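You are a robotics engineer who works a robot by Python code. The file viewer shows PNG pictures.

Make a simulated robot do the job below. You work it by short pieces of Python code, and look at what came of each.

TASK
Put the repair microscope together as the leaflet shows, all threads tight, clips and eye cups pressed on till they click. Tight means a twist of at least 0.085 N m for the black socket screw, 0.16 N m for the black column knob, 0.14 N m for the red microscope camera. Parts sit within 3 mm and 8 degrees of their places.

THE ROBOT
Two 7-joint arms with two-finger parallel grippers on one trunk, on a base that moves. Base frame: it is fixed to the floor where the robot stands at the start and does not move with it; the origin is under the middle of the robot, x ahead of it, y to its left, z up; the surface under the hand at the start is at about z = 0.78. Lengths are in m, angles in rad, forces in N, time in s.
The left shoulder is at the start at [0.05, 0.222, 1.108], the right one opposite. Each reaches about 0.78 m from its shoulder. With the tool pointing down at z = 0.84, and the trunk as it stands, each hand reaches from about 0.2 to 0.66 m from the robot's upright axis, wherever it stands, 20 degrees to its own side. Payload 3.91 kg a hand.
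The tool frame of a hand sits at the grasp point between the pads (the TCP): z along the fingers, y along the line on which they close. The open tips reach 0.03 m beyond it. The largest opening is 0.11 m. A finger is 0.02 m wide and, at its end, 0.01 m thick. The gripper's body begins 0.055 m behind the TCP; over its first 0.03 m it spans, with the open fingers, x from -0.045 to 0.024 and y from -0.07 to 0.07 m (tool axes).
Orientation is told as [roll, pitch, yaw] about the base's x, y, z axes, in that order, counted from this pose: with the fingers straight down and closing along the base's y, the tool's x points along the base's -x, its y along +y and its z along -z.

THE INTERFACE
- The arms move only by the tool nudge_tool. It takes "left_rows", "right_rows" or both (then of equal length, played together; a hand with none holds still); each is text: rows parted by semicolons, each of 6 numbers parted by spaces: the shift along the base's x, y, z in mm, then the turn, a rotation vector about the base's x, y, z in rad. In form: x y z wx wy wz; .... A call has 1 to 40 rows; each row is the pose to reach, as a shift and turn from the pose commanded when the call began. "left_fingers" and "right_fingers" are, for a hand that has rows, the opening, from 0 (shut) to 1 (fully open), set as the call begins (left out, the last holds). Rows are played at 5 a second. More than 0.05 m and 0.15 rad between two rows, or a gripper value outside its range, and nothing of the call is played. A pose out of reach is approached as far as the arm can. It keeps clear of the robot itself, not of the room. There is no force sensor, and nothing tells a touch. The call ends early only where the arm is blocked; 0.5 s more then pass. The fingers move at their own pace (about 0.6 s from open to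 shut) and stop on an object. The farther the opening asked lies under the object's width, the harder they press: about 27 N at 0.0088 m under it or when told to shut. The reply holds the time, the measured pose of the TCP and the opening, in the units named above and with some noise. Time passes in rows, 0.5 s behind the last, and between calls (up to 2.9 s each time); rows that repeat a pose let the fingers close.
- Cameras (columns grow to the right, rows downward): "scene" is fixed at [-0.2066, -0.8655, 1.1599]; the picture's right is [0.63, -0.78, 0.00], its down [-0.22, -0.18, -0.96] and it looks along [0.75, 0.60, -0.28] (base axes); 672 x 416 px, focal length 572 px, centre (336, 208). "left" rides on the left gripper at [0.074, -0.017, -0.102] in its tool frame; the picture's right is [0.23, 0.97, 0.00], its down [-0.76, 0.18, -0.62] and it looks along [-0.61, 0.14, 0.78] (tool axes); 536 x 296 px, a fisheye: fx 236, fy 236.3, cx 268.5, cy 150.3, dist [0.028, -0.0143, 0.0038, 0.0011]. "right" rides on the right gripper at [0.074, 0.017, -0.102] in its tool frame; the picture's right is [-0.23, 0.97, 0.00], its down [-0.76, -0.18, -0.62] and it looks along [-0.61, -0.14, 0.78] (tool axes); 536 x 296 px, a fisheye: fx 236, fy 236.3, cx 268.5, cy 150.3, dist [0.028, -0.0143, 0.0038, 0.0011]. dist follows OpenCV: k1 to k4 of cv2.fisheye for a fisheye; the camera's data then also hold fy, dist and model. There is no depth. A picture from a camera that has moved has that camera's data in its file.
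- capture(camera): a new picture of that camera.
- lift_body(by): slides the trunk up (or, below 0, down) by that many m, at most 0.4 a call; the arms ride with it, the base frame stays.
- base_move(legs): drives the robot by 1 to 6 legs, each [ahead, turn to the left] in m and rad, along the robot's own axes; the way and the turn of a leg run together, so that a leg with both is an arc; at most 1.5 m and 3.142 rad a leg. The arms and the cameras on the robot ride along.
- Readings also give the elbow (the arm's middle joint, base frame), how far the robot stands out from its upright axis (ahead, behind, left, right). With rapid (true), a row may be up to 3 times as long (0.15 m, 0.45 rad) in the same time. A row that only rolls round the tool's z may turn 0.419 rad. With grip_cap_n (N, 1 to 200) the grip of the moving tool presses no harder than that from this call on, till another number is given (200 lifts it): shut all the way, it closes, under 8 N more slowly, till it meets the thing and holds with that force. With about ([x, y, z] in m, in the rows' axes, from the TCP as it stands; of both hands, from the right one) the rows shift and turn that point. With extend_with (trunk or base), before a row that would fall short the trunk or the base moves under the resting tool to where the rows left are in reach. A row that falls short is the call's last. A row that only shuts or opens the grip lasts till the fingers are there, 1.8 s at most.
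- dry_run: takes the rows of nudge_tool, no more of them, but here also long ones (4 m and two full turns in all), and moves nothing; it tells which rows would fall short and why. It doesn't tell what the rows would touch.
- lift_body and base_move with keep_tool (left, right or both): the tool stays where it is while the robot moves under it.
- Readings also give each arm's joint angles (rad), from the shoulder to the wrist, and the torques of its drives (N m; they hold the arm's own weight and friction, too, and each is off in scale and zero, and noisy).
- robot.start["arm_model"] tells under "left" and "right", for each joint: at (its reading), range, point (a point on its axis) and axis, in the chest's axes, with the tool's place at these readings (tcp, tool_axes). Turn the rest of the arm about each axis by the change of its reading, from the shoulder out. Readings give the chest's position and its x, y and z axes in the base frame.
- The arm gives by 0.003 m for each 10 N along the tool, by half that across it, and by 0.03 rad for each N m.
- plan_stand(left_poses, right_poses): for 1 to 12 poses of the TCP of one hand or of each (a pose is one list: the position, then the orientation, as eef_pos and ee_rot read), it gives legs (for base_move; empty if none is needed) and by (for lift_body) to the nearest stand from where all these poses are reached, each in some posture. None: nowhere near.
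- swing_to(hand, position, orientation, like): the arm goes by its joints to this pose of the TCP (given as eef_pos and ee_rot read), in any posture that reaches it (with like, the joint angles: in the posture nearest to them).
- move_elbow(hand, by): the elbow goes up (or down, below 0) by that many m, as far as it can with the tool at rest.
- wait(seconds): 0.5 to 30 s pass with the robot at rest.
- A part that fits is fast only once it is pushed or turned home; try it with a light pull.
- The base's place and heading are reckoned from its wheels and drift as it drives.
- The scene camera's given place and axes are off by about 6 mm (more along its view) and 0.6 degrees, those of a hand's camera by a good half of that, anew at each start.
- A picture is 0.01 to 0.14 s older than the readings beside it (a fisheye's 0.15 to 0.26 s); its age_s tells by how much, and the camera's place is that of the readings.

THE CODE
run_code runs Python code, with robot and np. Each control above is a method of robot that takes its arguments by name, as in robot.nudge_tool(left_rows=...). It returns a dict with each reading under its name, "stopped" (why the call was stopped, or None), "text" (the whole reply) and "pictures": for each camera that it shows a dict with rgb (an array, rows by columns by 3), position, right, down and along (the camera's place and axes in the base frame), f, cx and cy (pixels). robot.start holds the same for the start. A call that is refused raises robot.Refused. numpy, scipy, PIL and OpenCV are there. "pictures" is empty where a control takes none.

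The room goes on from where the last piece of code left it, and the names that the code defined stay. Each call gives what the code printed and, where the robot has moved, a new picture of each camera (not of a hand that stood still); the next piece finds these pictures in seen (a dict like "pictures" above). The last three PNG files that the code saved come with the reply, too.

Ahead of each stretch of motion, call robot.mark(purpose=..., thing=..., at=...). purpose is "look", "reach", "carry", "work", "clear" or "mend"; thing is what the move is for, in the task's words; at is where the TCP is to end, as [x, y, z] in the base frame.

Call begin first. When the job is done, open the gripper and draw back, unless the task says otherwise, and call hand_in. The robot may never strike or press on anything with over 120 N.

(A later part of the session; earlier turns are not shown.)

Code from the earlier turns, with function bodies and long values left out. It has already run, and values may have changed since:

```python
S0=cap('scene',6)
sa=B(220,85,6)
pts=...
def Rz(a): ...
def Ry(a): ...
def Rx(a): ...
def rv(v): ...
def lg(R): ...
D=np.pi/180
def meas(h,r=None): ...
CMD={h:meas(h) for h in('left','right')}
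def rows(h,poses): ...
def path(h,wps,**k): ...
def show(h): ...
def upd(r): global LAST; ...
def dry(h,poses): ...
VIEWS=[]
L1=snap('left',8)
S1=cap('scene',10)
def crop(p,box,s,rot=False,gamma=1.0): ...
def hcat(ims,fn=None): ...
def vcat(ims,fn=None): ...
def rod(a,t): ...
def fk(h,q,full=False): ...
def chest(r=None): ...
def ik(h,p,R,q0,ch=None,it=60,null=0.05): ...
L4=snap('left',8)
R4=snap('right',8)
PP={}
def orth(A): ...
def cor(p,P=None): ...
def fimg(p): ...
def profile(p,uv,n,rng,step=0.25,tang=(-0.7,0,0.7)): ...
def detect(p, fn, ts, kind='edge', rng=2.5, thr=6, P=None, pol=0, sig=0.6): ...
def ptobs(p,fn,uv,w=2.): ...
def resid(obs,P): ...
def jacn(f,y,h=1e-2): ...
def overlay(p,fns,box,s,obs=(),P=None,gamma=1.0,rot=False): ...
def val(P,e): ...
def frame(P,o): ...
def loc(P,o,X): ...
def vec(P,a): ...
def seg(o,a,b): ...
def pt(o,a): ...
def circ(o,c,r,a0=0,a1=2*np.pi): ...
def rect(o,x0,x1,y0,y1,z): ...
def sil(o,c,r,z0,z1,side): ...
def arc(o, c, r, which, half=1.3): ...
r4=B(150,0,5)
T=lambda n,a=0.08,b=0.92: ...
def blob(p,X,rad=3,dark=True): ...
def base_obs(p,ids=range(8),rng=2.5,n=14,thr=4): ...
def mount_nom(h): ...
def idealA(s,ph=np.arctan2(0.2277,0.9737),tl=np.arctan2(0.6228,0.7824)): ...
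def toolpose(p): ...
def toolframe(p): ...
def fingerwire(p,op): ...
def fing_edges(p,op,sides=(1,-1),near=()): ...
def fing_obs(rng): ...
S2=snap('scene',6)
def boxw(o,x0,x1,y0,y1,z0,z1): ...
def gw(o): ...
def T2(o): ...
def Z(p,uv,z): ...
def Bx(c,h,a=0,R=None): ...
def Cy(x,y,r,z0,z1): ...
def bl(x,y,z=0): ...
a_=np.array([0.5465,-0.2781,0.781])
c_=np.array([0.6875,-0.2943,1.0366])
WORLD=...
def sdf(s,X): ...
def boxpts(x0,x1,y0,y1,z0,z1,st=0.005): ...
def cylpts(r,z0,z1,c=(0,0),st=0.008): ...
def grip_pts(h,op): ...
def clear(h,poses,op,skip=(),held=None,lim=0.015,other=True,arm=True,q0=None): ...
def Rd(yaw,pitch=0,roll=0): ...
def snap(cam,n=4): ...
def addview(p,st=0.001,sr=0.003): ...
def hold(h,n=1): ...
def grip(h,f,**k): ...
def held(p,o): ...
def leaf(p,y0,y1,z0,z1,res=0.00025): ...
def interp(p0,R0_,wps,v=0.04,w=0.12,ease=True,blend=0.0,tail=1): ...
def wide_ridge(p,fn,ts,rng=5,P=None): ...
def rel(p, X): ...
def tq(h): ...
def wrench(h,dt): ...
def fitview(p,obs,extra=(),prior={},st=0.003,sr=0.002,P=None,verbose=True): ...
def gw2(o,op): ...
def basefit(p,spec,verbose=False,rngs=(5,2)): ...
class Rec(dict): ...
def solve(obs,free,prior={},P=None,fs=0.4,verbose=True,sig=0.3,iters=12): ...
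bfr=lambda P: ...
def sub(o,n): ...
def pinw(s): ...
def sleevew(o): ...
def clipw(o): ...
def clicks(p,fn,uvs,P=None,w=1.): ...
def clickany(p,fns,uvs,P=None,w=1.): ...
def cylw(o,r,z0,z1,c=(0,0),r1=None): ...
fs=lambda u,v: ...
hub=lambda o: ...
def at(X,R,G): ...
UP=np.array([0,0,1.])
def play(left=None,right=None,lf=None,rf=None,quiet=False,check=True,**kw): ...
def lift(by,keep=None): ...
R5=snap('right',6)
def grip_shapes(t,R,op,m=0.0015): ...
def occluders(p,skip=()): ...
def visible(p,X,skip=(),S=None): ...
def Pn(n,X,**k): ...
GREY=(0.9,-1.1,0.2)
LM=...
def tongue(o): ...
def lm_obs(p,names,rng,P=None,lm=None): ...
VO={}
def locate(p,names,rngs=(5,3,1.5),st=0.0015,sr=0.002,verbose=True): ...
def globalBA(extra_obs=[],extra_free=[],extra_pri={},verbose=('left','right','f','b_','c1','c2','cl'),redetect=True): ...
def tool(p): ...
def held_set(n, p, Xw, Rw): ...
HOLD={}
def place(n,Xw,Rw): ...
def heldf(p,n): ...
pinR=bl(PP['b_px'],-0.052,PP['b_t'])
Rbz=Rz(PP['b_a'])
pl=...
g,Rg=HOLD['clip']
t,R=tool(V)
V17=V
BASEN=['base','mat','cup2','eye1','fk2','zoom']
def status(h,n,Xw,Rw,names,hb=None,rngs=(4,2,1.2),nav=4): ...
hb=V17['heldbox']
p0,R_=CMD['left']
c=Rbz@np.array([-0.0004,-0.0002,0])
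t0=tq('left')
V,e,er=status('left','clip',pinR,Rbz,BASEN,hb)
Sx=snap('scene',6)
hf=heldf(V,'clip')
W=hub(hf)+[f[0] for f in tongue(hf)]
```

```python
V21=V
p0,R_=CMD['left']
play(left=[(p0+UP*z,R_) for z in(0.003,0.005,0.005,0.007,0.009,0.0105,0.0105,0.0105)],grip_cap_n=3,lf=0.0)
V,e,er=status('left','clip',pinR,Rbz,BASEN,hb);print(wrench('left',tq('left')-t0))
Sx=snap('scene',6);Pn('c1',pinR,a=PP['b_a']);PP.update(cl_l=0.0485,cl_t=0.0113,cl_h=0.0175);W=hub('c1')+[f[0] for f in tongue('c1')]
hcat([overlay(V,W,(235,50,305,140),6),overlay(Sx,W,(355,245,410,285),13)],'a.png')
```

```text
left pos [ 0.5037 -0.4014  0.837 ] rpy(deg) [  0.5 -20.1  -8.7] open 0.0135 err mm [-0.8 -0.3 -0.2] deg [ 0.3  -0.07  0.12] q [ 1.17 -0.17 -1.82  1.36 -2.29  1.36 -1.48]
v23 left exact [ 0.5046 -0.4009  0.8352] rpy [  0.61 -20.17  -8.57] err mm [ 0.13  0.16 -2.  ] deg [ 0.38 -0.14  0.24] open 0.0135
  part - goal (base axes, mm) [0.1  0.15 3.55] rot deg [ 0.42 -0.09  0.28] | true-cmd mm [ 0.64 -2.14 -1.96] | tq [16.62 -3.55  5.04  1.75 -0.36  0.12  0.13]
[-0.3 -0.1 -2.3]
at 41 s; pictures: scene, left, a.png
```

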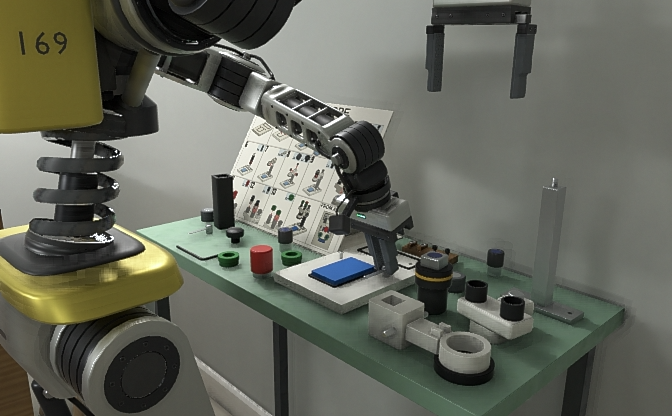

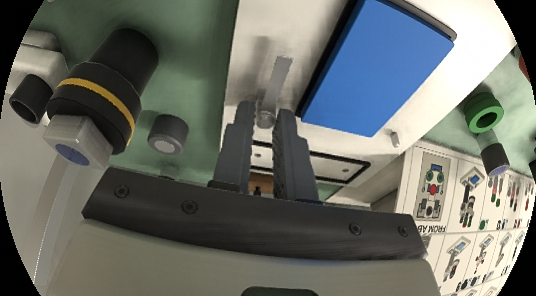

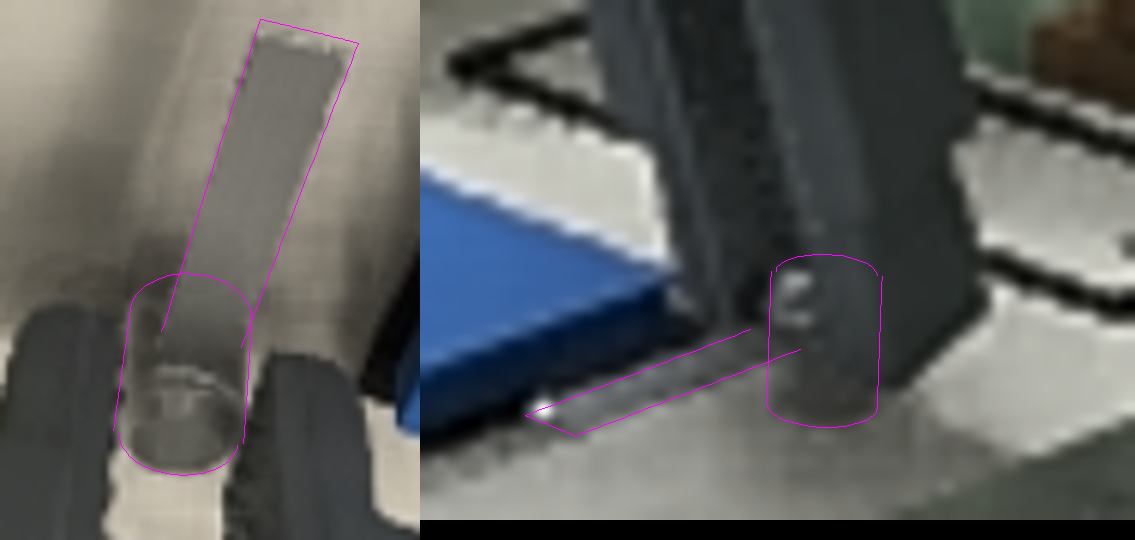

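```python
CMD['left']=(CMD['left'][0]+[0.0006,-0.002,-0.0012],CMD['left'][1])
WORLD['clipR']=[Cy(pinR[0],pinR[1],0.007,pinR[2],pinR[2]+0.018),Bx(pinR+Rbz@[-0.024,0,0.0105],(0.024,0.0042,0.001),PP['b_a'])]
PP.update(c2_x=0.5013,c2_y=0.0213,c2_z=0.7795,c2_a=-0.1,cl_l=0.048)
Rc=Rd(PP['c2_a'],-20*D);X=loc(PP,'c2',np.array([0,0,0.0]));Gb=np.array([0.0055,0,0.034])
p0,R_=CMD['left']
pl=hold('left')+path('left',[(p0+UP*0.03,R_),((0.485,-0.33,0.885),R_),((0.48,-0.08,0.885),Rc),at(X+[-0.004,-0.005,0.05],Rc,Gb),at(X+UP*0.03,Rc,Gb)],blend=0.02,tail=3)
clear('left',pl+[at(X,Rc,Gb)],0.024)
```

```text
left 19 rows; near: finger-mat 2.1@0, finger-table 2.7@18, finger-clipR 5.0@0, finger-clip2 5.5@18, finger-base 8.0@0, body-sleeve 8.6@18, finger-sleeve 14.9@14 | ik err 0.0000 margin 0.15 q_end [ 0.78  1.28 -1.57  2.16 -2.61  0.96 -1.89]
at 41 s; pictures: none, as the robot has not moved
```

```python
robot.mark(purpose='clear',thing='clip',at=(p0+UP*0.03).tolist())
play(left=pl[:3],lf=0.19,grip_cap_n=200,quiet=True) if False else None
robot.mark(purpose='reach',thing='clip',at=at(X,Rc,Gb)[0].tolist())
play(left=pl,lf=0.19,grip_cap_n=200)
V=snap('left',6);locate(V,['key','cup1','cup2','eye1','fk1','red'])
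t,R=tool(V);print('true-cmd',(t-CMD['left'][0])*1000)
for rng in(3,1.5):
    O=lm_obs(V,['clip2'],rng);solve(O,['c2_x','c2_y','c2_a'])
overlay(V,hub('c2')+[f[0] for f in tongue('c2')]+[circ('c2',(0,0,'cl_h'),'cl_r3')],(240,15,320,115),8,O).save('a.png')
```

```text
left pos [0.4931 0.0234 0.844 ] rpy(deg) [ -0.1 -20.1  -5.7] open 0.021 err mm [-1.8  1.5  0.7] deg [-0.06 -0.05 -0.02] q [ 1.3   1.32 -2.06  2.25 -2.55  0.94 -1.81]
v25 left exact [0.4933 0.0238 0.8436] rpy [  0.04 -20.15  -5.8 ] err mm [-1.56  1.82  0.25] deg [ 0.03 -0.15 -0.05] open 0.021
n 37 mad px 0.19 v25_tx=0.6(0.3) v25_rx=-1.3(1.1) v25_ty=-0.9(0.5) v25_ry=0.3(1.8) v25_tz=-0.4(0.3) v25_rz=-0.0(1.5)
true-cmd [-1.0079  0.8421 -0.1739]
n 25 mad px 0.22 c2_x=501.1(0.1) c2_y=21.6(0.1) c2_a=-87.4(4.5)
n 25 mad px 0.19 c2_x=501.1(0.1) c2_y=21.6(0.1) c2_a=-87.1(4.5)
at 45 s; pictures: scene, left, a.png
```

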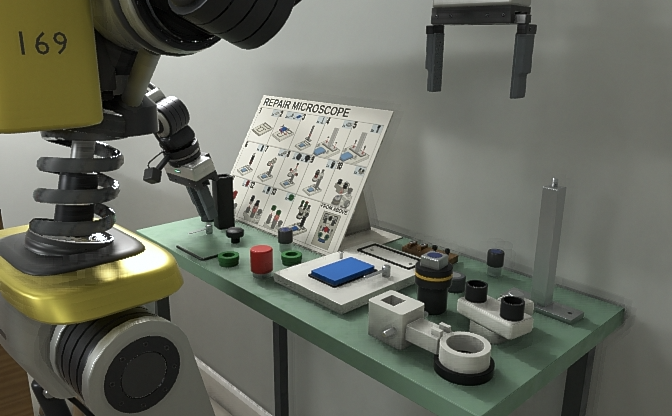

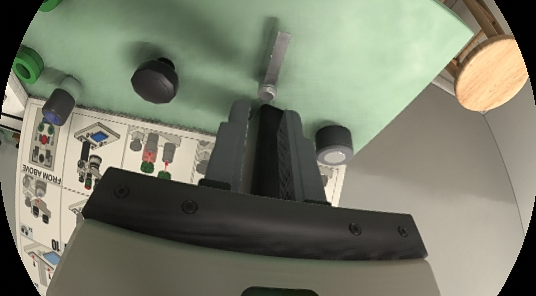

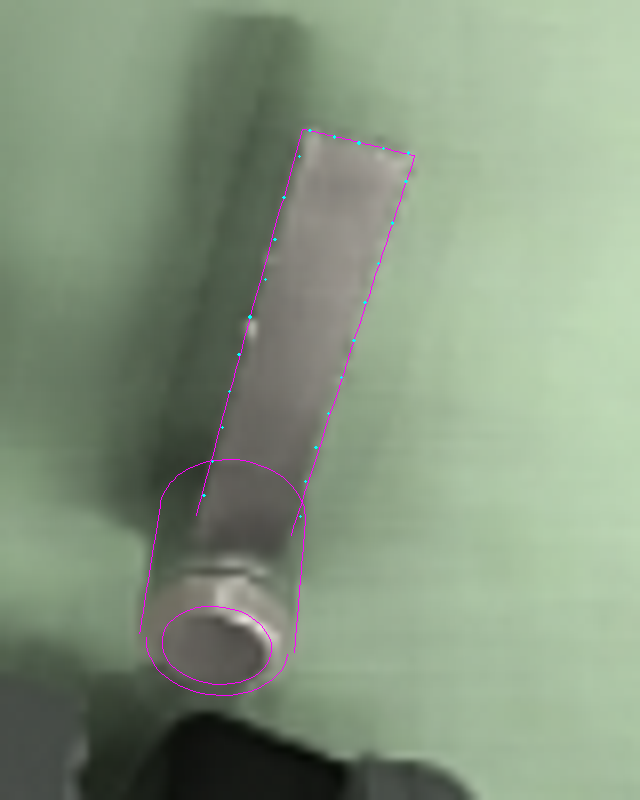

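```python
OFF={'left':(np.zeros(3),np.eye(3)),'right':(np.zeros(3),np.eye(3))}
def setoff(V):
    t,R=tool(V);h=V['cam'];OFF[h]=(t-V['cmd'][0],R@V['cmd'][1].T)
def cmdfor(h,pose): return (np.array(pose[0])-OFF[h][0],OFF[h][1].T@pose[1])
setoff(V)
Gb=np.array([0.0062,0,0.0345]);Rc=Rd(PP['c2_a'],-20*D);X=frame(PP,'c2')[0]
play(left=path('left',[cmdfor('left',at(X+UP*0.016,Rc,Gb)),cmdfor('left',at(X,Rc,Gb))],v=0.02,tail=1))
grip('left',0.0)
V=snap('left',6);locate(V,['key','cup1','cup2','eye1','fk1','red']);setoff(V)
Pn('hc',X,a=PP['c2_a'])
for rng in(3,1.5):
    O=[detect(V,f,T(n),'edge',rng,2.5,pol=pol) for f,k,pol,n in tongue('hc')];solve(O,['hc_x','hc_y','hc_a'])
held_set('clip',V,*frame(PP,'hc'));print(HOLD['clip'][0],OFF['left'][0])
overlay(V,hub('hc')+[f[0] for f in tongue('hc')]+[circ('hc',(0,0,'cl_h'),'cl_r3')],(235,50,305,140),7,O).save('a.png')
```

```text
left pos [0.4947 0.0236 0.8159] rpy(deg) [  0.1 -20.1  -4.8] open 0.021 err mm [-1.5  2.3  1.7] deg [ 0.05 -0.26  0.22] q [ 1.22  1.25 -2.06  2.17 -2.62  0.9  -1.73]
left pos [0.4942 0.0233 0.8155] rpy(deg) [  0.1 -19.9  -4.6] open 0.0132 err mm [-2.   2.   1.3] deg [ 0.07 -0.03  0.33] q [ 1.22  1.25 -2.06  2.17 -2.62  0.91 -1.72]
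v26 left exact [0.4958 0.0222 0.8159] rpy [  0.25 -19.93  -4.6 ] err mm [-0.4   0.96  1.73] deg [ 0.19 -0.08  0.41] open 0.0132
n 28 mad px 0.24 v26_tx=-0.6(0.3) v26_rx=-1.3(0.9) v26_ty=-0.6(0.5) v26_ry=1.3(1.9) v26_tz=-1.6(0.3) v26_rz=0.6(1.7)
n 20 mad px 0.28 hc_x=501.0(0.1) hc_y=21.1(0.2) hc_a=-83.1(6.2)
n 20 mad px 0.36 hc_x=501.0(0.1) hc_y=21.1(0.2) hc_a=-82.2(6.2)
[ 0.0062 -0.0001  0.0347] [-0.0011  0.0003 -0.    ]
at 47 s; pictures: scene, left, a.png
```

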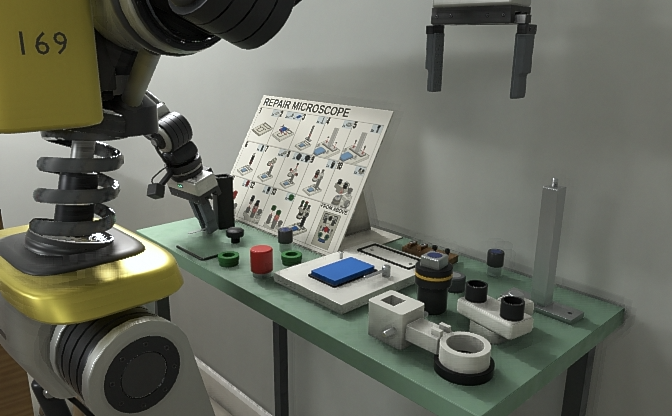

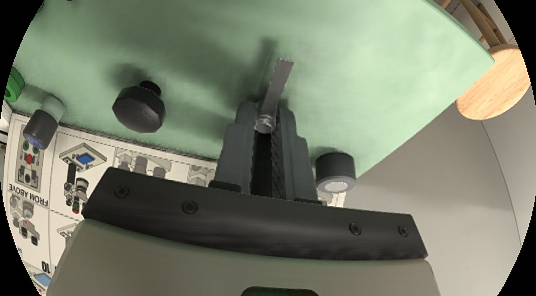

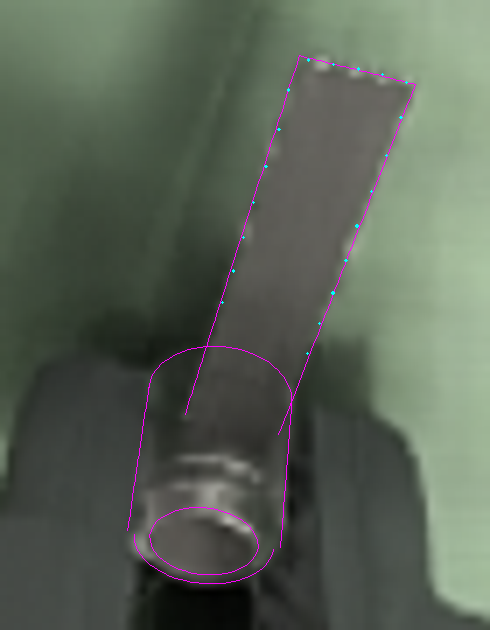

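```python
WORLD.pop('clip2');LM.pop('clip2')
for n in VO:VO[n]=(VO[n][0],[a for a in VO[n][1] if a!='clip2'],*VO[n][2:])
pinL=bl(PP['b_px'],0.052,PP['b_t'])
def safe(h,poses,op,minc=0.002,**k):
    import io,contextlib
    s=io.StringIO()
    with contextlib.redirect_stdout(s):q=clear(h,poses,op,**k)
    t=s.getvalue();print(t.strip())
    near=t.split('near:')[1].split('|')[0].strip()
    for a in near.split(','):
        if a.strip() and float(a.split()[-1].split('@')[0])<minc*1000:raise RuntimeError('too near: '+a)
    return q
p0,R_=CMD['left'];ph,Rh=place('clip',pinL+UP*0.018,Rbz);ph=ph-[0.0005,0,0]
pl=path('left',[(p0+[-0.004,0,0.03],R_),((0.475,-0.03,0.885),R_),((ph[0]-0.025,ph[1]+0.06,0.885),Rh),(ph+UP*0.015,Rh),(ph,Rh)],blend=0.02,tail=3)
g,Rg=HOLD['clip'];hp=boxpts(-0.048,0.007,-0.007,0.007,0,0.018)@Rg.T+g
safe('left',pl,0.0132,held=hp)
robot.mark(purpose='carry',thing='clip',at=place('clip',pinL,Rbz)[0].tolist())
play(left=pl)
V,e,er=status('left','clip',pinL,Rbz,BASEN,hb,nav=6)
Sx=snap('scene',6);hf=heldf(V,'clip');W=hub(hf)+[f[0] for f in tongue(hf)]
hcat([overlay(V,W+pinw(1),(235,50,305,140),6),overlay(Sx,W[:4]+pinw(1),(315,220,365,265),12)],'a.png')
```

```text
left 15 rows; near: body-sleeve 13.3@0, finger-mat 14.1@11, finger-sleeve 14.6@0 | ik err 0.0000 margin 0.12 q_end [ 1.33  0.15 -1.93  1.73 -2.25  1.29 -1.38]
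left pos [ 0.519  -0.2982  0.8527] rpy(deg) [  0.1 -20.1  -8. ] open 0.0132 err mm [-0.6  1.9  2.5] deg [-0.08 -0.24  0.3 ] q [ 1.24  0.18 -1.83  1.74 -2.32  1.37 -1.43]
v27 left exact [ 0.5199 -0.2978  0.8509] rpy [  0.23 -20.27  -7.91] err mm [0.23 2.33 0.64] deg [ 0.01 -0.41  0.4 ] open 0.0132
  part - goal (base axes, mm) [-1.11  0.45 17.37] rot deg [ 0.14 -0.46  0.29] | true-cmd mm [-0.82  0.54 -0.68] | tq [16.19 -1.7   5.22  1.67 -0.2  -0.1   0.11]
at 50 s; pictures: scene, left, a.png
```

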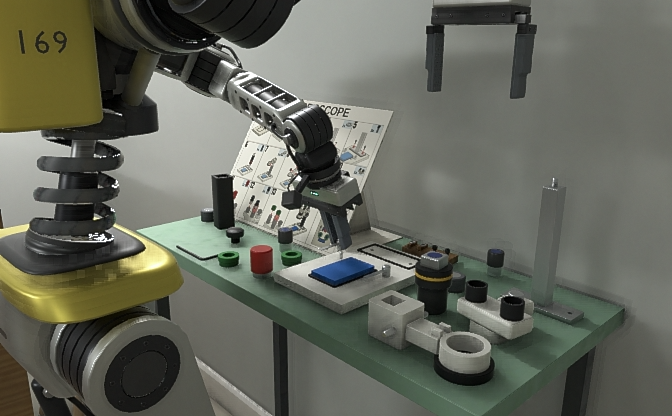

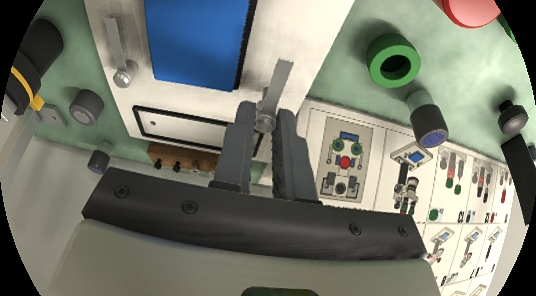

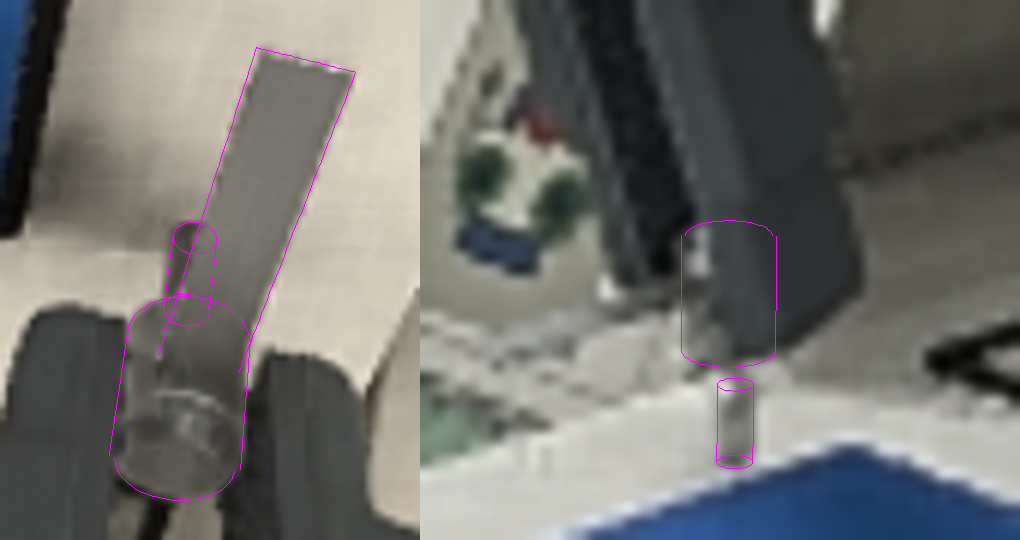

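```python
V27=V
p0,R_=CMD['left'];c=Rbz@np.array([0.0014,-0.00045,0]);t0=tq('left')
robot.mark(purpose='work',thing='clip',at=(p0+c-UP*0.0175).tolist())
play(left=[(p0+c*0.7-UP*0.001,R_),(p0+c-UP*0.003,R_)]+[(p0+c-UP*z,R_) for z in(0.005,0.0075,0.010,0.010,0.010)],quiet=True)
V,e,er=status('left','clip',pinL,Rbz,BASEN,hb);print(wrench('left',tq('left')-t0))
assert e[2]<0.0088
p0,R_=CMD['left'];zz=e[2]+0.006
play(left=[(p0-UP*z,R_) for z in(0.003,0.006,0.009,zz-0.0015,zz,zz,zz)],quiet=True)
V,e,er=status('left','clip',pinL,Rbz,BASEN,hb);print(wrench('left',tq('left')-t0))
assert e[2]<0.001
p0,R_=CMD['left']
play(left=[(p0+UP*z,R_) for z in(0.003,0.005,0.005,0.007,0.009,0.0105,0.0105,0.0105)],grip_cap_n=3,lf=0.0,quiet=True)
V,e,er=status('left','clip',pinL,Rbz,BASEN,hb);print(wrench('left',tq('left')-t0))
Sx=snap('scene',6);Pn('c2',pinL,a=PP['b_a']);W=hub('c2')+[f[0] for f in tongue('c2')];W1=hub('c1')+[f[0] for f in tongue('c1')]
hcat([overlay(V,W+W1,(90,0,305,140),4),overlay(Sx,W+W1,(315,230,400,290),8)],'a.png')
```

```text
v29 left exact [ 0.5204 -0.3002  0.8415] rpy [  0.21 -20.31  -7.94] err mm [-0.54  0.59  1.31] deg [-0.02 -0.45  0.36] open 0.0132
  part - goal (base axes, mm) [ 0.68 -0.18  8.42] rot deg [ 0.14 -0.44  0.28] | true-cmd mm [-0.45  0.3   0.37] | tq [15.09 -1.73  4.91  2.05 -0.27 -0.05  0.14]
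[ 0.2 -0.1  0.6]
v30 left exact [ 0.5213 -0.2991  0.8325] rpy [  0.01 -20.42  -7.86] err mm [0.36 1.65 6.66] deg [-0.22 -0.53  0.37] open 0.0132
  part - goal (base axes, mm) [ 0.76  0.07 -0.31] rot deg [ 0.   -0.7   0.31] | true-cmd mm [-0.49  0.64  6.03] | tq [10.1  -0.39  2.95  1.01  0.18 -0.7   0.14]
[-0.9  3.1 13.1]
v31 left exact [ 0.5195 -0.2985  0.8362] rpy [  0.21 -19.88  -8.  ] err mm [-1.47  2.25 -0.06] deg [ 0.04 -0.02  0.3 ] open 0.014
  part - goal (base axes, mm) [-0.22  0.2   2.06] rot deg [ 0.21 -0.08  0.23] | true-cmd mm [-1.08  0.74 -2.03] | tq [18.31 -0.48  5.59  1.66 -0.5   0.68  0.13]
[-0.6 -3.8 -5.3]
at 55 s; pictures: scene, left, a.png
```

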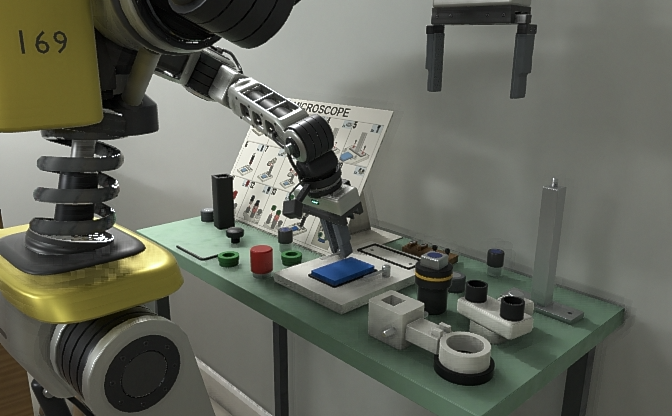

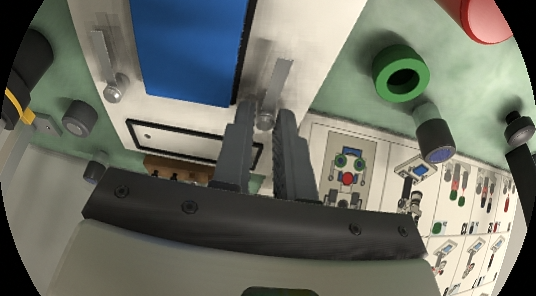

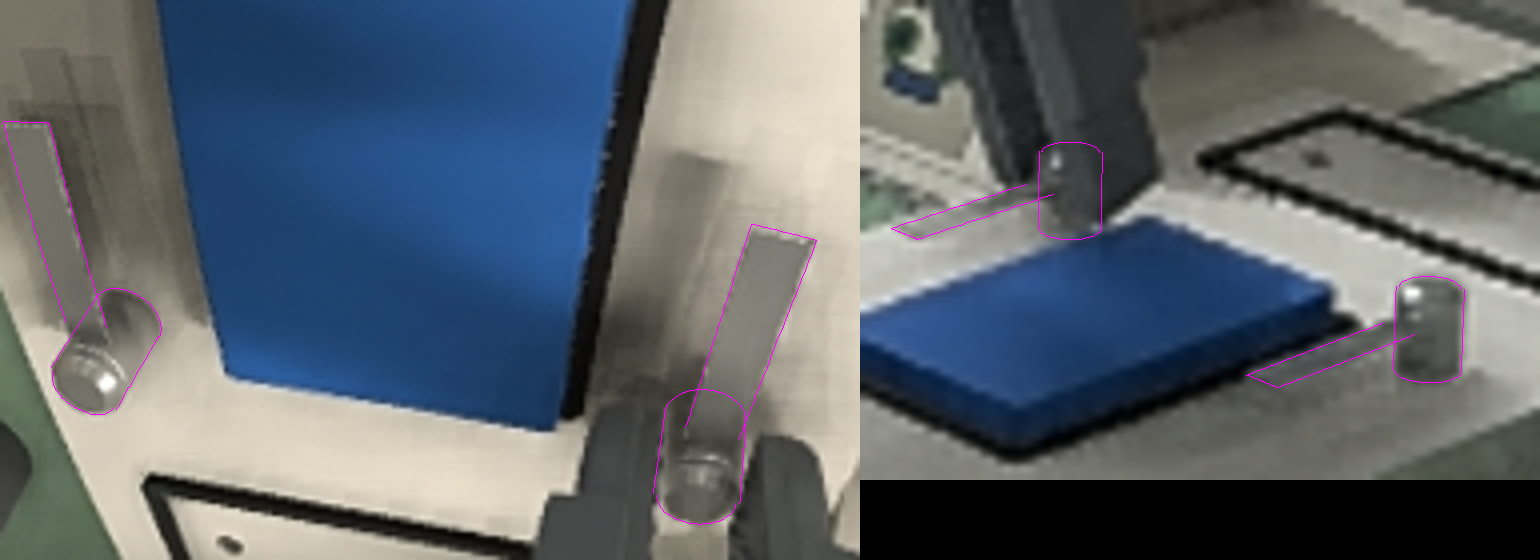

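```python
V31=V
WORLD['clipL']=[Cy(pinL[0],pinL[1],0.007,pinL[2],pinL[2]+0.018),Bx(pinL+Rbz@[-0.024,0,0.0105],(0.024,0.0042,0.001),PP['b_a'])]
vcat([hcat([crop(V27,(140,135,230,185),9,True,0.6),crop(V17,(240,150,290,200),9,True,0.6)]),hcat([crop(R5,(335,75,400,115),11,True,0.6),crop(L4,(52,130,85,160),15,True,0.6)])],'a.png')
```

```text
at 55 s; pictures: a.png
```

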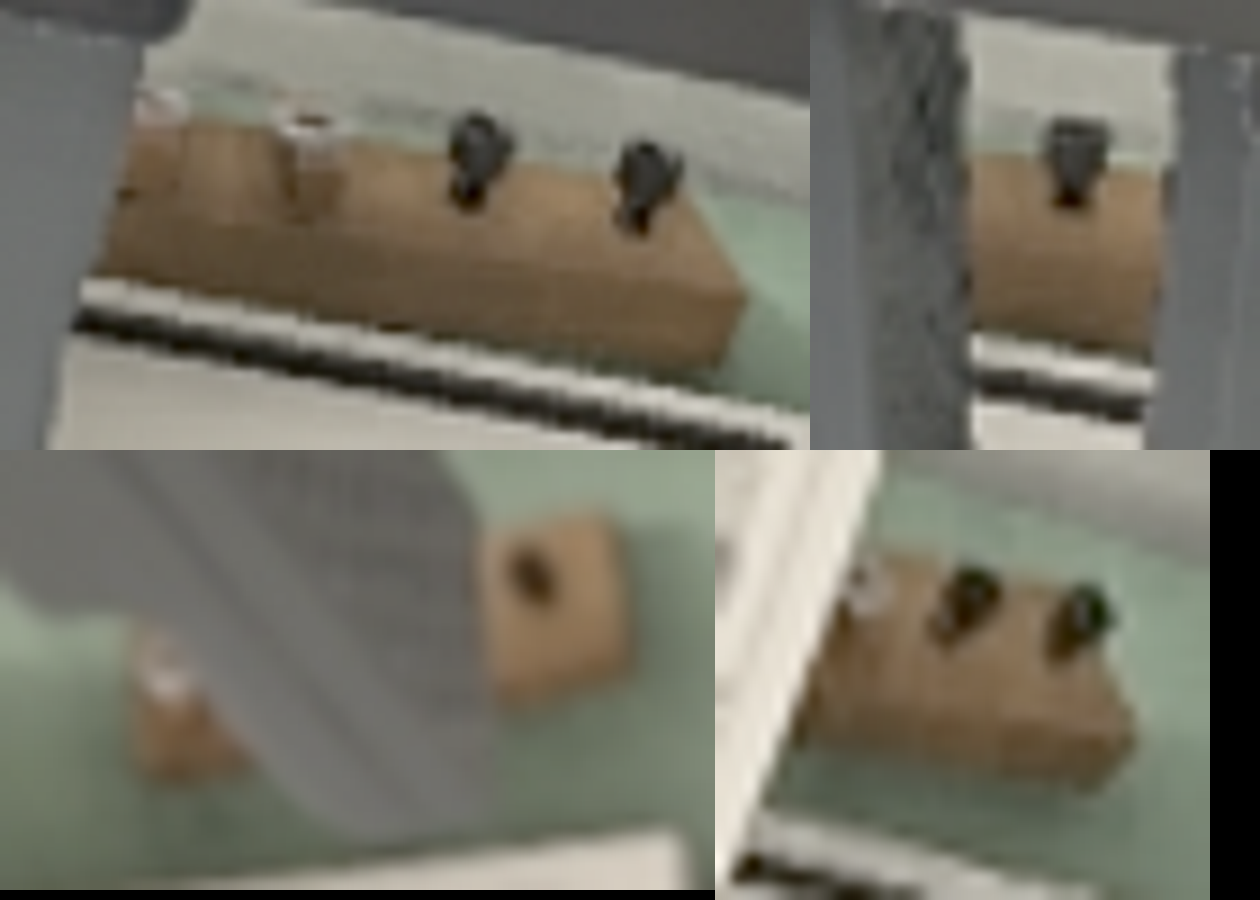

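```python
PP.update(co_x=0.5935,co_y=-0.6252,co_z=0.7795,co_a=-0.164,co_fl=0.02,co_fw=0.057,co_ft=0.008,co_w=0.0115,co_h=0.175,co_sr=0.004,co_sh=0.188)
def colw(o): return dict(foot=rect(o,'-co_fl','co_fl','-co_fw','co_fw','co_ft'),holes=[circ(o,(0,s*0.045,'co_ft'),0.003) for s in(1,-1)],top=rect(o,'-co_w','co_w','-co_w','co_w','co_h'),vert=[seg(o,(a+'co_w',b+'co_w',0.02),(a+'co_w',b+'co_w','co_h-0.004')) for a in'+-' for b in'+-'],stud=cylw(o,'co_sr','co_h','co_sh'),bot=rect(o,'-co_fl','co_fl','-co_fw','co_fw',0))
CW=colw('co');allc=[f for v in CW.values() for f in v]
S2['cam']='scene';Sc=[v for v in VIEWS if v['cam']=='scene']
Sa=Sc[-1]
hcat([overlay(S0,allc,(520,170,595,330),5),overlay(R5,allc,(215,78,285,165),8),crop(S1,(130,60,250,170),4,gamma=0.6)],'a.png')
crop(Sa,(275,150,385,270),6,gamma=0.6).save('b.png')
```

```text
at 55 s; pictures: a.png, b.png
```

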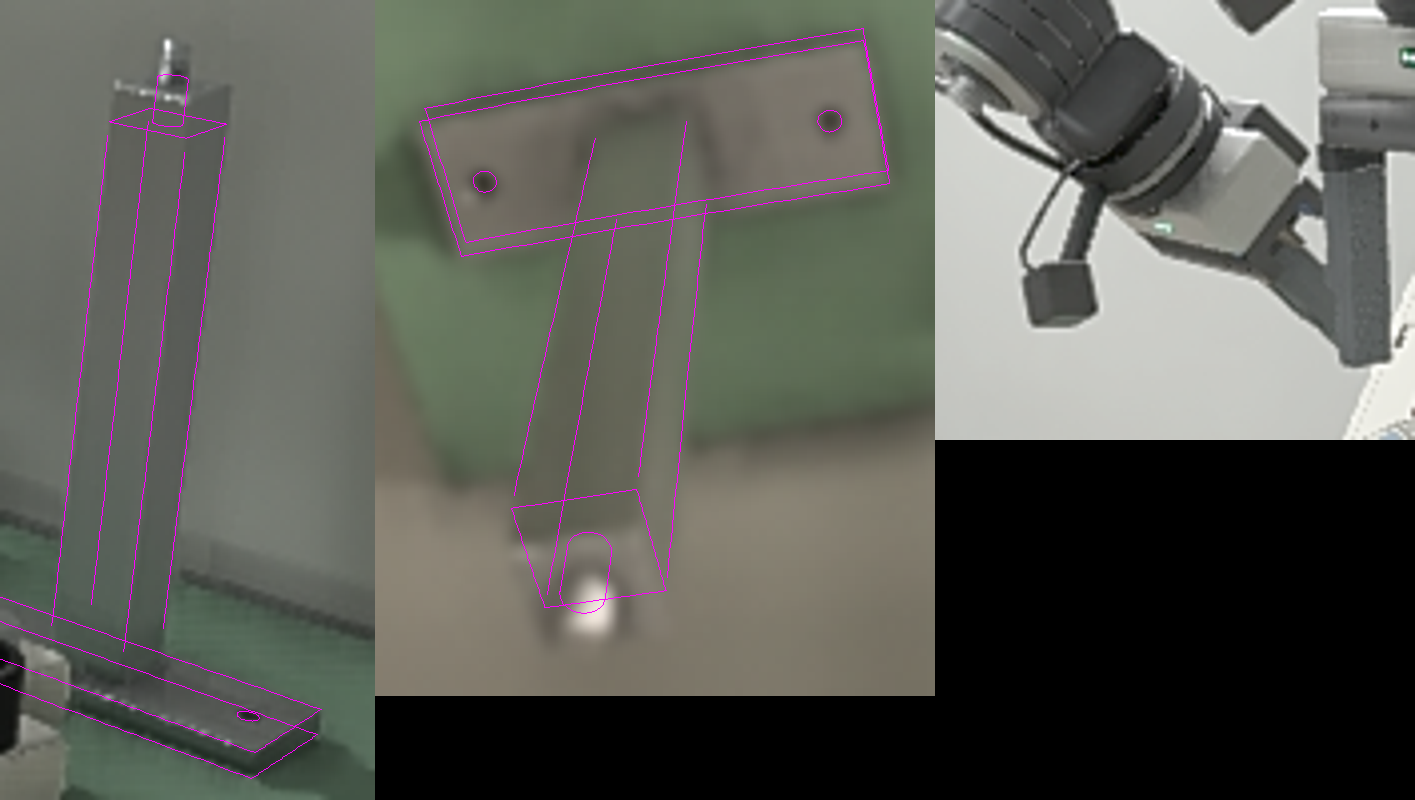

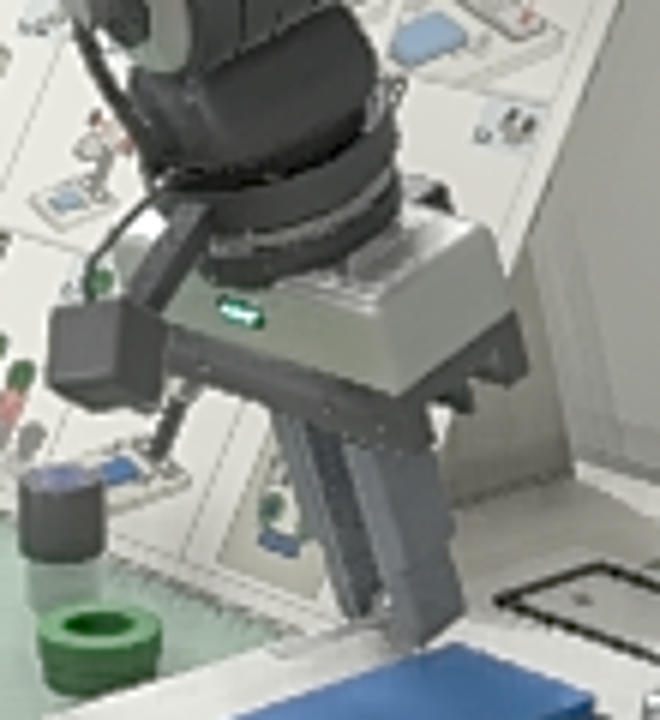

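```python
def gparts(h):
    cy=-0.019 if h=='left' else 0.019
    return dict(body=(-0.024,0.024,-0.059,0.059,-0.103,-0.055),motor=(-0.045,-0.02,-0.02,0.02,-0.108,-0.068),cam=(0.064,0.102,cy-.016,cy+.016,-.132,-.097))
def gwire(o,h):
    F=[]
    for b in gparts(h).values():F+=boxw(o,*b)
    return F+[circ(o,(0,0,z),r) for z,r in((-0.105,0.031),(-0.122,0.034),(-0.133,0.034),(-0.16,0.033),(-0.19,0.04))]
S1['cam']='scene'
tl=lambda V:(lambda P:tool(V))
PP.update(co_h=0.1855,co_sh=0.198,co_ft=0.007)
for rng in(2,1.2):
    O=[detect(S0,CW['vert'][i],T(12),'edge',rng,2) for i in(1,2)]+[detect(R5,CW['vert'][i],T(12,0.3,0.9),'edge',rng,2) for i in(1,2)]+[detect(R4,CW['vert'][i],T(8,0.2,0.6),'edge',rng,2) for i in(0,1)]
    O+=[ptobs(p,pt('co',(0,s*0.045,'co_ft')),blob(p,loc(PP,'co',np.array([0,s*0.045,PP['co_ft']])),r_),2) for p,r_,ss in((R4,3,(1,-1)),(R5,2.5,(1,-1)),(S0,3,(-1,))) for s in ss]
    O+=[detect(p,CW['foot'][i],T(8),'edge',rng,2,pol=GREY) for p in(R4,R5) for i in(0,1,2)]
    solve(O,['co_x','co_y','co_a','co_w','co_ft','co_fl','co_fw'],verbose=rng<2)
hcat([overlay(S1,gwire(toolframe(L1),'left'),(130,60,240,160),6,gamma=0.6),overlay(Sa,gwire(tl(V31),'left'),(275,130,375,230),6,gamma=0.6),overlay(S0,allc,(530,170,590,330),4)],'a.png')
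```

```text
n 94 mad px 0.20 co_x=594.0(0.1) co_y=-625.4(0.1) co_a=-164.5(3.0) co_w=11.6(0.1) co_ft=8.1(0.2) co_fl=20.5(0.3) co_fw=57.9(0.1)
at 55 s; pictures: a.png
```

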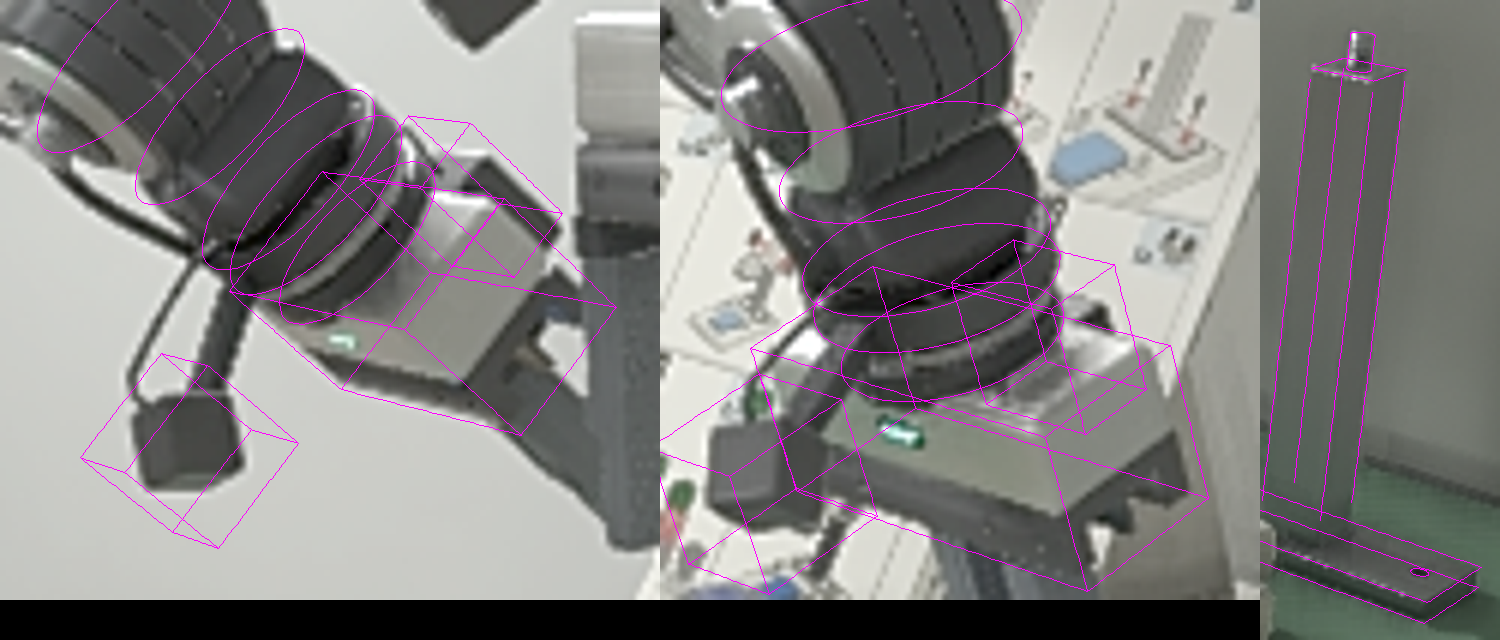

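```python
def grip_pts(h,op):
    f=np.vstack([boxpts(-.01,.01,op/2,op/2+.01,0.002,0.0295,0.004),boxpts(-.01,.01,op/2,op/2+.015,-.045,0.002),boxpts(-.012,.012,op/2,op/2+.016,-.055,-.045)]);g=gparts(h);s=-1 if h=='left' else 1
    br=np.vstack([boxpts(-.005,.005,-.006,.006,-.005,.005)+np.array([x,s*0.23*x,-0.128+0.33*(x-0.035)]) for x in(0.035,0.045,0.055,0.065)]+[np.array([[x,s*0.23*x,-0.143] for x in(0.04,0.05,0.06,0.07,0.08)])])
    return {'finger':np.vstack([f,f*[1,-1,1]]),'body':np.vstack([boxpts(*g['body']),boxpts(-.045,-.02,-.022,.022,-.105,-.06)]),'wrist':np.vstack([cylpts(0.035,-.16,-.103),cylpts(0.048,-.235,-.16)]),'cam':np.vstack([boxpts(*g['cam'],0.008),br])}
Rbz=Rz(PP['b_a']);ZB=PP['b_z']+PP['b_t']
def BL(x,y,z=0): return bl(x,y,PP['b_t']+z)
def toB(X): return (np.asarray(X)-BL(0,0,0))@Rbz
print('leaflet',toB(a_),toB(c_),'table BR',toB(frame(PP,'p%d'%list(pts).index('tableBR'))[0]),toB(Z(R4,r4(1100,718),0.7795)),'tri',toB(Z(S0,sa(905,865),0.781)),toB(Z(S0,sa(1093,916),0.781)))
COLB=[Bx(BL(0,0,0.004),(0.02,0.057,0.004),PP['b_a']),Bx(BL(0,0,0.093),(0.012,0.012,0.093),PP['b_a']),Cy(*BL(0,0)[:2],0.004,ZB+0.186,ZB+0.199)]
WORLD['support']=[Bx(BL(0.05,0.28,0.02),(0.045,0.185,0.04),PP['b_a'])]
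def RB(yaw,tilt,roll=0): return Rd(PP['b_a']+yaw*D,-tilt*D,roll*D)
def mindist(h,pose,op,W,parts=('finger','body','wrist','cam'),G=None):
    G=G or grip_pts(h,op);X=np.vstack([G[k] for k in parts])@pose[1].T+pose[0];return min(sdf(s,X).min() for s in W)
WW=COLB[1:]+WORLD['leaflet']+WORLD['wall']+WORLD['support']+WORLD['zoom']+WORLD['eye2']+WORLD['eye1']+WORLD['fk2']+WORLD['clipL']+WORLD['clipR']+WORLD['red']
def scan(h,X,op,tilts,yaws,W=WW):
    G=grip_pts(h,op);print('     ',' '.join('%4d'%y for y in yaws))
    for tl_ in tilts:
        g=(0.004*np.sign(tl_)*(abs(tl_)>5),0,0.027);print('%4d:'%tl_,' '.join('%4d'%min(99,1000*mindist(h,at(X,RB(y,tl_),g),op,W,G=G)) for y in yaws))
for nm,X in(('left hole',BL(0,0.045,0.011)),('right hole',BL(0,-0.045,0.011))):
    print(nm,'right hand');scan('right',X,0.016,(-10,0,10,20,30,40,50),range(-120,181,15))
print('left hole, left hand');scan('left',BL(0,0.045,0.011),0.016,(-10,0,10,20,30,40,50),range(-120,181,15))
```

```text
leaflet [-0.0531  0.0777 -0.0165] [0.0888 0.0824 0.2391] table BR [ 0.1369 -0.3458 -0.0178] [ 0.1392 -0.0396 -0.018 ] tri [ 0.1209  0.162  -0.0165] [ 0.1288  0.0829 -0.0165]
left hole right hand
      -120 -105  -90  -75  -60  -45  -30  -15    0   15   30   45   60   75   90  105  120  135  150  165  180
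 -10:  -11  -11   -9  -11  -11  -10  -11  -10  -11  -11   -3   -2   -2   -2   -9  -11  -10   -4   -3  -11  -11
   0:  -11  -10   -9  -10  -11   -4  -10   -9  -11   -9  -10   -4   -2   -2   -7  -10   -6   -4  -10   -9  -11
  10:   -6   -3   -2   -3   -6   -4   -3  -11  -11  -10  -11  -11  -10  -10   -9  -10  -10  -11  -11  -10  -11
  20:   -2   -2   -2   -2   -2   -2   -2   -2  -10  -11  -11  -10   -9  -10  -11  -10   -9  -10  -11  -11  -10
  30:   -2   -2   -2   -2   -2   -2   -2    1    4   -7  -10   -9  -11  -11  -11  -11  -11   -9  -10   -9  -13
  40:  -15  -17  -17   -2   -2   -2   -2    0    7    5   -4   -9  -11  -11  -11  -11  -11   -9  -27  -41  -46
  50:  -21  -39  -30  -11   -8   -9   -2    0    7    5    0   -5  -11  -11  -11  -11  -11  -24  -49  -49  -49
right hole right hand
      -120 -105  -90  -75  -60  -45  -30  -15    0   15   30   45   60   75   90  105  120  135  150  165  180
 -10:    9    1   -9  -11  -10   -4   -3  -11  -11  -10  -11  -10  -11  -11   -9  -11  -11  -10  -11  -10  -11
   0:   -1   -1   -7  -10   -6   -4  -10   -9  -11   -9  -10   -4  -11  -10   -9  -10  -11   -4  -10   -9  -11
  10:  -10  -10   -9  -10  -10  -11  -11  -10  -11  -11   -3   -4   -6   -3    0   -3   -6   -4   -3  -11  -11
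  20:   -9  -10  -11  -10   -9  -10  -11  -11  -10    0    5    5    7   12   16   12    7    5    5    0  -10
  30:  -11  -11  -11  -11  -11   -9  -10   -7    4   10   10   -1   -1   -1   19   15   12   10    1   -9  -13
  40:  -11  -11  -14  -11  -11   -9   -4    5    9   10   11   -4  -17  -10    9   16   13   -4  -27  -41  -46
  50:  -11  -27  -29  -11  -11   -5    0    5    9    0    0   -4  -23  -12   -3   17   12  -24  -49  -49  -49
left hole, left hand
      -120 -105  -90  -75  -60  -45  -30  -15    0   15   30   45   60   75   90  105  120  135  150  165  180
 -10:  -11  -11   -9  -11  -11  -10  -11  -10  -11  -11   -3   -4  -10  -11   -8   -2   -2   -2   -3  -11  -11
   0:  -11  -10   -9  -10  -11   -4  -10   -9  -11   -9  -10   -4   -6  -10   -7   -2   -2   -4  -10   -9  -11
  10:   -6   -3   -2   -3   -6   -4   -3  -11  -11  -10  -11  -11  -10  -10   -9  -10  -10  -11  -11  -10  -11
  20:   -2   -2   -2   -2   -2   -2   -2   -2  -10  -11  -11  -10   -9  -10  -11  -10   -9  -10  -11  -11  -10
  30:   -2   -2   -2   -2   -2   -2   -2    1    4   -7  -10   -9  -11  -11  -11  -11  -11   -9  -10  -12  -13
  40:  -17  -17   -2   -2   -2   -2   -2    0    7    5   -4   -9  -11  -11  -11  -11  -11   -9  -27  -41  -46
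  50:  -39  -35  -11  -11   -9   -2   -2    0    7    5    0   -5  -11  -11  -11  -11  -11  -24  -49  -49  -49
at 55 s; pictures: none, as the robot has not moved
```

```python
def shifted(S,d): return [(s[0],s[1]+d,*s[2:]) for s in S]
FIX=WORLD['leaflet']+WORLD['wall']+WORLD['support']+WORLD['zoom']+WORLD['eye2']+WORLD['eye1']+WORLD['fk2']+WORLD['red']
HI={'w1':np.array([0.6703,-0.3555,0.7995]),'w2':np.array([0.670,-0.3803,0.7995]),'s1':np.array([0.6694,-0.4045,0.8005]),'s2':np.array([0.6688,-0.4296,0.8005])}
for sh in((0,0),(-0.040,-0.026)):
    d=Rbz@np.array([*sh,0]);W=FIX+shifted(COLB[1:]+WORLD['clipL']+WORLD['clipR'],d)
    print('shift',sh)
    if sh[0]:
        print('left hole');scan('right',BL(0,0.045,0.011)+d,0.016,(15,20,25,30,35,40),range(-150,46,15),W)
        print('right hole');scan('right',BL(0,-0.045,0.011)+d,0.016,(15,20,25,30,35,40),range(-45,181,15),W)
    for k in('w1','w2','s1'):
        print(k);scan('right',HI[k],0.014,(0,10,20,30),range(-45,136,15),W)
```

```text
shift (0, 0)
w1
       -45  -30  -15    0   15   30   45   60   75   90  105  120  135
   0:   -2   -2    5    8   -8   -8   -5    8    5    8    8    5    4
  10:   -2   -2   -2   -4  -11   -9    0    0    0    9    6    2  -10
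  20:   -3  -10   -6   -8  -11  -10   -8  -10    0    9    1  -15  -32
  30:   -3  -10  -11  -11  -10  -11  -11  -11    0    9   -5  -35  -49
w2
       -45  -30  -15    0   15   30   45   60   75   90  105  120  135
   0:   -2    5    5   -9  -11   -1   12    8    8   12    8    8    1
  10:   -2    0   -2   -9  -11    0    0    0    8   12    3    0  -14
  20:  -10   -7  -10  -11  -10  -10   -8    0    8   12   -1  -18  -35
  30:  -10  -10  -10  -10  -10  -10   -8    0    8   12   -9  -38  -49
s1
       -45  -30  -15    0   15   30   45   60   75   90  105  120  135
   0:    7    4   -8   -9    1   18    9    5    5    9    5    5   -1
  10:   -2    3   -9   -9    4    8    6   10    7    9    0   -3  -17
  20:  -10  -10  -10   -5   -5   -4    6   14   11    9   -4  -21  -38
  30:  -10   -9   -9  -10  -10   -4    6   14   15    9  -12  -41  -49
shift (-0.04, -0.026)
left hole
      -150 -135 -120 -105  -90  -75  -60  -45  -30  -15    0   15   30   45
  15:    0   -2   -2   -2    6    0    0    0    0   -6  -11  -11  -11   -9
  20:    2   -2   -2   -2   -1   -1    6    5    5    0  -10  -11  -11  -10
  25:   -2   -2   -2   -2   -2   -2    6   10   10    6   -2  -11  -11   -9
  30:   -2   -2   -2   -2   -2   -2    6   10   10   10    4   -7  -10   -9
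  35:   -2   -3   -3   -3   -2   -2    7   11   10   11    9   -1  -10  -10
  40:   -2  -17  -17  -17   -2   -2    9   11   11   12    9    5   -4   -9
right hole
       -45  -30  -15    0   15   30   45   60   75   90  105  120  135  150  165  180
  15:   -9  -11  -11  -11   -6    0    0    0    4    8    4    0    0    0   -6  -11
  20:  -10  -11  -11  -10    0    5    5    7   12   13   10    7    5    5    0  -10
  25:   -9  -11  -11   -2    6    6    9   12   12    7    6    6   10   10    6   -2
  30:   -9  -10   -7    2    1    1    2    6    5    1    1    1    9   10   10    4
  35:  -10  -10   -1    1   -3   -3   -3    0    0   -3   -3   -3    9   10   11    9
  40:   -9   -4    5    1   -9   -9   -7   -5   -5   -9   -9   -6    8   11   -1   -6
w1
       -45  -30  -15    0   15   30   45   60   75   90  105  120  135
   0:   -2   -2    5    8    8    8    8    8    8    8    8    8    4
  10:   -2   -2    1    5    4   -8    1   16   14   15    6    2  -10
  20:   -2   -2    3   -1    0  -10    1   24   18   15    1  -15  -32
  30:   -2   -2   -2   -7   -8  -11   -5   16   22   15   -5  -35  -49
w2
       -45  -30  -15    0   15   30   45   60   75   90  105  120  135
   0:   -2    5   22   15    8    6   12    8    8   12    8    8    1
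  10:   -2    2   25   11  -10   -5   20   13   10   12    3    0  -14
  20:   -2   -1    8    0  -11   -5   19   21   14   12   -1  -18  -35
  30:   -2   -2   -5   -9  -11   -8    8   21   18   12   -9  -38  -49
s1
       -45  -30  -15    0   15   30   45   60   75   90  105  120  135
   0:    7   18   19   13    7   15    9    5    5    9    5    5   -1
  10:   -2   18   18   -9  -11   14   17   10    7    9    0   -3  -17
  20:   -2   13    4  -11  -10   14   27   18   11    9   -4  -21  -38
  30:   -2   -1  -10  -11  -11    2   17   25   15    9  -12  -41  -49
at 55 s; pictures: none, as the robot has not moved
```

```python
def span(h,X,op,W,tilt,yaws,m=0.004):
    G=grip_pts(h,op);ok=[mindist(h,at(X,RB(y,tilt),(0.004,0,0.027)),op,W,G=G)>m for y in yaws];best=(0,0,0);i=0
    while i<len(ok):
        if ok[i]:
            j=i
            while j+1<len(ok) and ok[j+1]:j+=1
            if yaws[j]-yaws[i]>=best[0]:best=(yaws[j]-yaws[i],yaws[i],yaws[j])
            i=j
        i+=1
    return best[1:]
for sh in((-0.047,0),(-0.044,-0.017),(-0.038,-0.028)):
    d=Rbz@np.array([*sh,0]);W=FIX+shifted(COLB[1:]+WORLD['clipL']+WORLD['clipR'],d)
    print(sh,'L',{t:span('right',BL(0,0.045,0.011)+d,0.016,W,t,list(range(-120,46,5))) for t in(20,25,30,35,40)},'R',{t:span('right',BL(0,-0.045,0.011)+d,0.016,W,t,list(range(-30,166,5))) for t in(20,25,30,35)})
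    for k in('w1','w2'):print('   ',k,{t:int(1000*mindist('right',at(HI[k],RB(7,t),(0.004,0,0.027)),0.014,W)) for t in(0,5,10,15)})
```

```text
(-0.047, 0) L {20: (-60, -25), 25: (-65, -15), 30: (-70, 0), 35: (-70, 5), 40: (-65, 15)} R {20: (25, 155), 25: (15, 165), 30: (95, 165), 35: (130, 165)}
    w1 {0: 7, 5: 4, 10: -4, 15: -6}
    w2 {0: 18, 5: 5, 10: -6, 15: -9}
(-0.044, -0.017) L {20: (-65, -25), 25: (-65, -15), 30: (-65, 0), 35: (-65, 5), 40: (-65, 15)} R {20: (25, 155), 25: (15, 165), 30: (45, 90), 35: (135, 165)}
    w1 {0: 7, 5: 7, 10: 2, 15: 2}
    w2 {0: 17, 5: 4, 10: -7, 15: -11}
(-0.038, -0.028) L {20: (-60, -25), 25: (-60, -15), 30: (-60, 0), 35: (-60, 5), 40: (-60, 15)} R {20: (25, 155), 25: (15, 165), 30: (130, 165), 35: (130, 165)}
    w1 {0: 7, 5: 7, 10: 2, 15: 2}
    w2 {0: 12, 5: 0, 10: -1, 15: -2}
at 55 s; pictures: none, as the robot has not moved
```

```python
OFF['left']=(np.array([-0.0005,0.0005,0]),np.eye(3))
p0,R_=CMD['left']
robot.mark(purpose='clear',thing='clip',at=(p0+UP*0.025).tolist())
play(left=hold('left')+path('left',[(p0+UP*0.026,R_)],v=0.015,tail=0,ease=False),lf=0.19,grip_cap_n=200,quiet=True)
Rb0=RB(0,0);gp=at(BL(-0.098,0,0.0045),Rb0,(0,0,0.0295))
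pl=path('left',[(gp[0]+[0,0.01,0.04],Rb0),cmdfor('left',(gp[0]+UP*0.022,Rb0))],blend=0.015,v=0.03,tail=3)
safe('left',pl,0.064)
robot.mark(purpose='reach',thing='base plate',at=gp[0].tolist())
play(left=pl,lf=0.58)
V=snap('left',6);locate(V,['base','mat','cup1','cup2','eye1','red','zoom','fk2']);setoff(V);print(OFF['left'][0])
V32=V
clear('left',[gp],0.064)
```

```text
left 9 rows; near:  | ik err 0.0000 margin 0.39 q_end [ 1.29 -0.01 -1.8   1.45 -1.83  1.32 -1.65]
left pos [ 0.4904 -0.3473  0.8545] rpy(deg) [ 0.3 -0.3 -8.1] open 0.0643 err mm [-0.7  1.5  1. ] deg [ 0.23 -0.38  0.38] q [ 1.21  0.01 -1.71  1.46 -1.93  1.41 -1.66]
v33 left exact [ 0.4902 -0.3472  0.8548] rpy [ 0.31 -0.33 -8.02] err mm [-0.9   1.69  1.31] deg [ 0.26 -0.37  0.44] open 0.0643
n 131 mad px 0.16 v33_tx=-0.1(0.1) v33_rx=2.2(0.5) v33_ty=-0.9(0.2) v33_ry=0.4(0.7) v33_tz=-1.5(0.1) v33_rz=-0.9(0.4)
[-0.0011  0.0009 -0.0002]
left 1 rows; near: finger-mat 3.8@0, finger-base 4.8@0, finger-clipR 5.9@0, finger-clipL 5.9@0 | ik err 0.0000 margin 0.39 q_end [ 1.19 -0.01 -1.75  1.4  -1.92  1.34 -1.69]
at 58 s; pictures: scene, left
```

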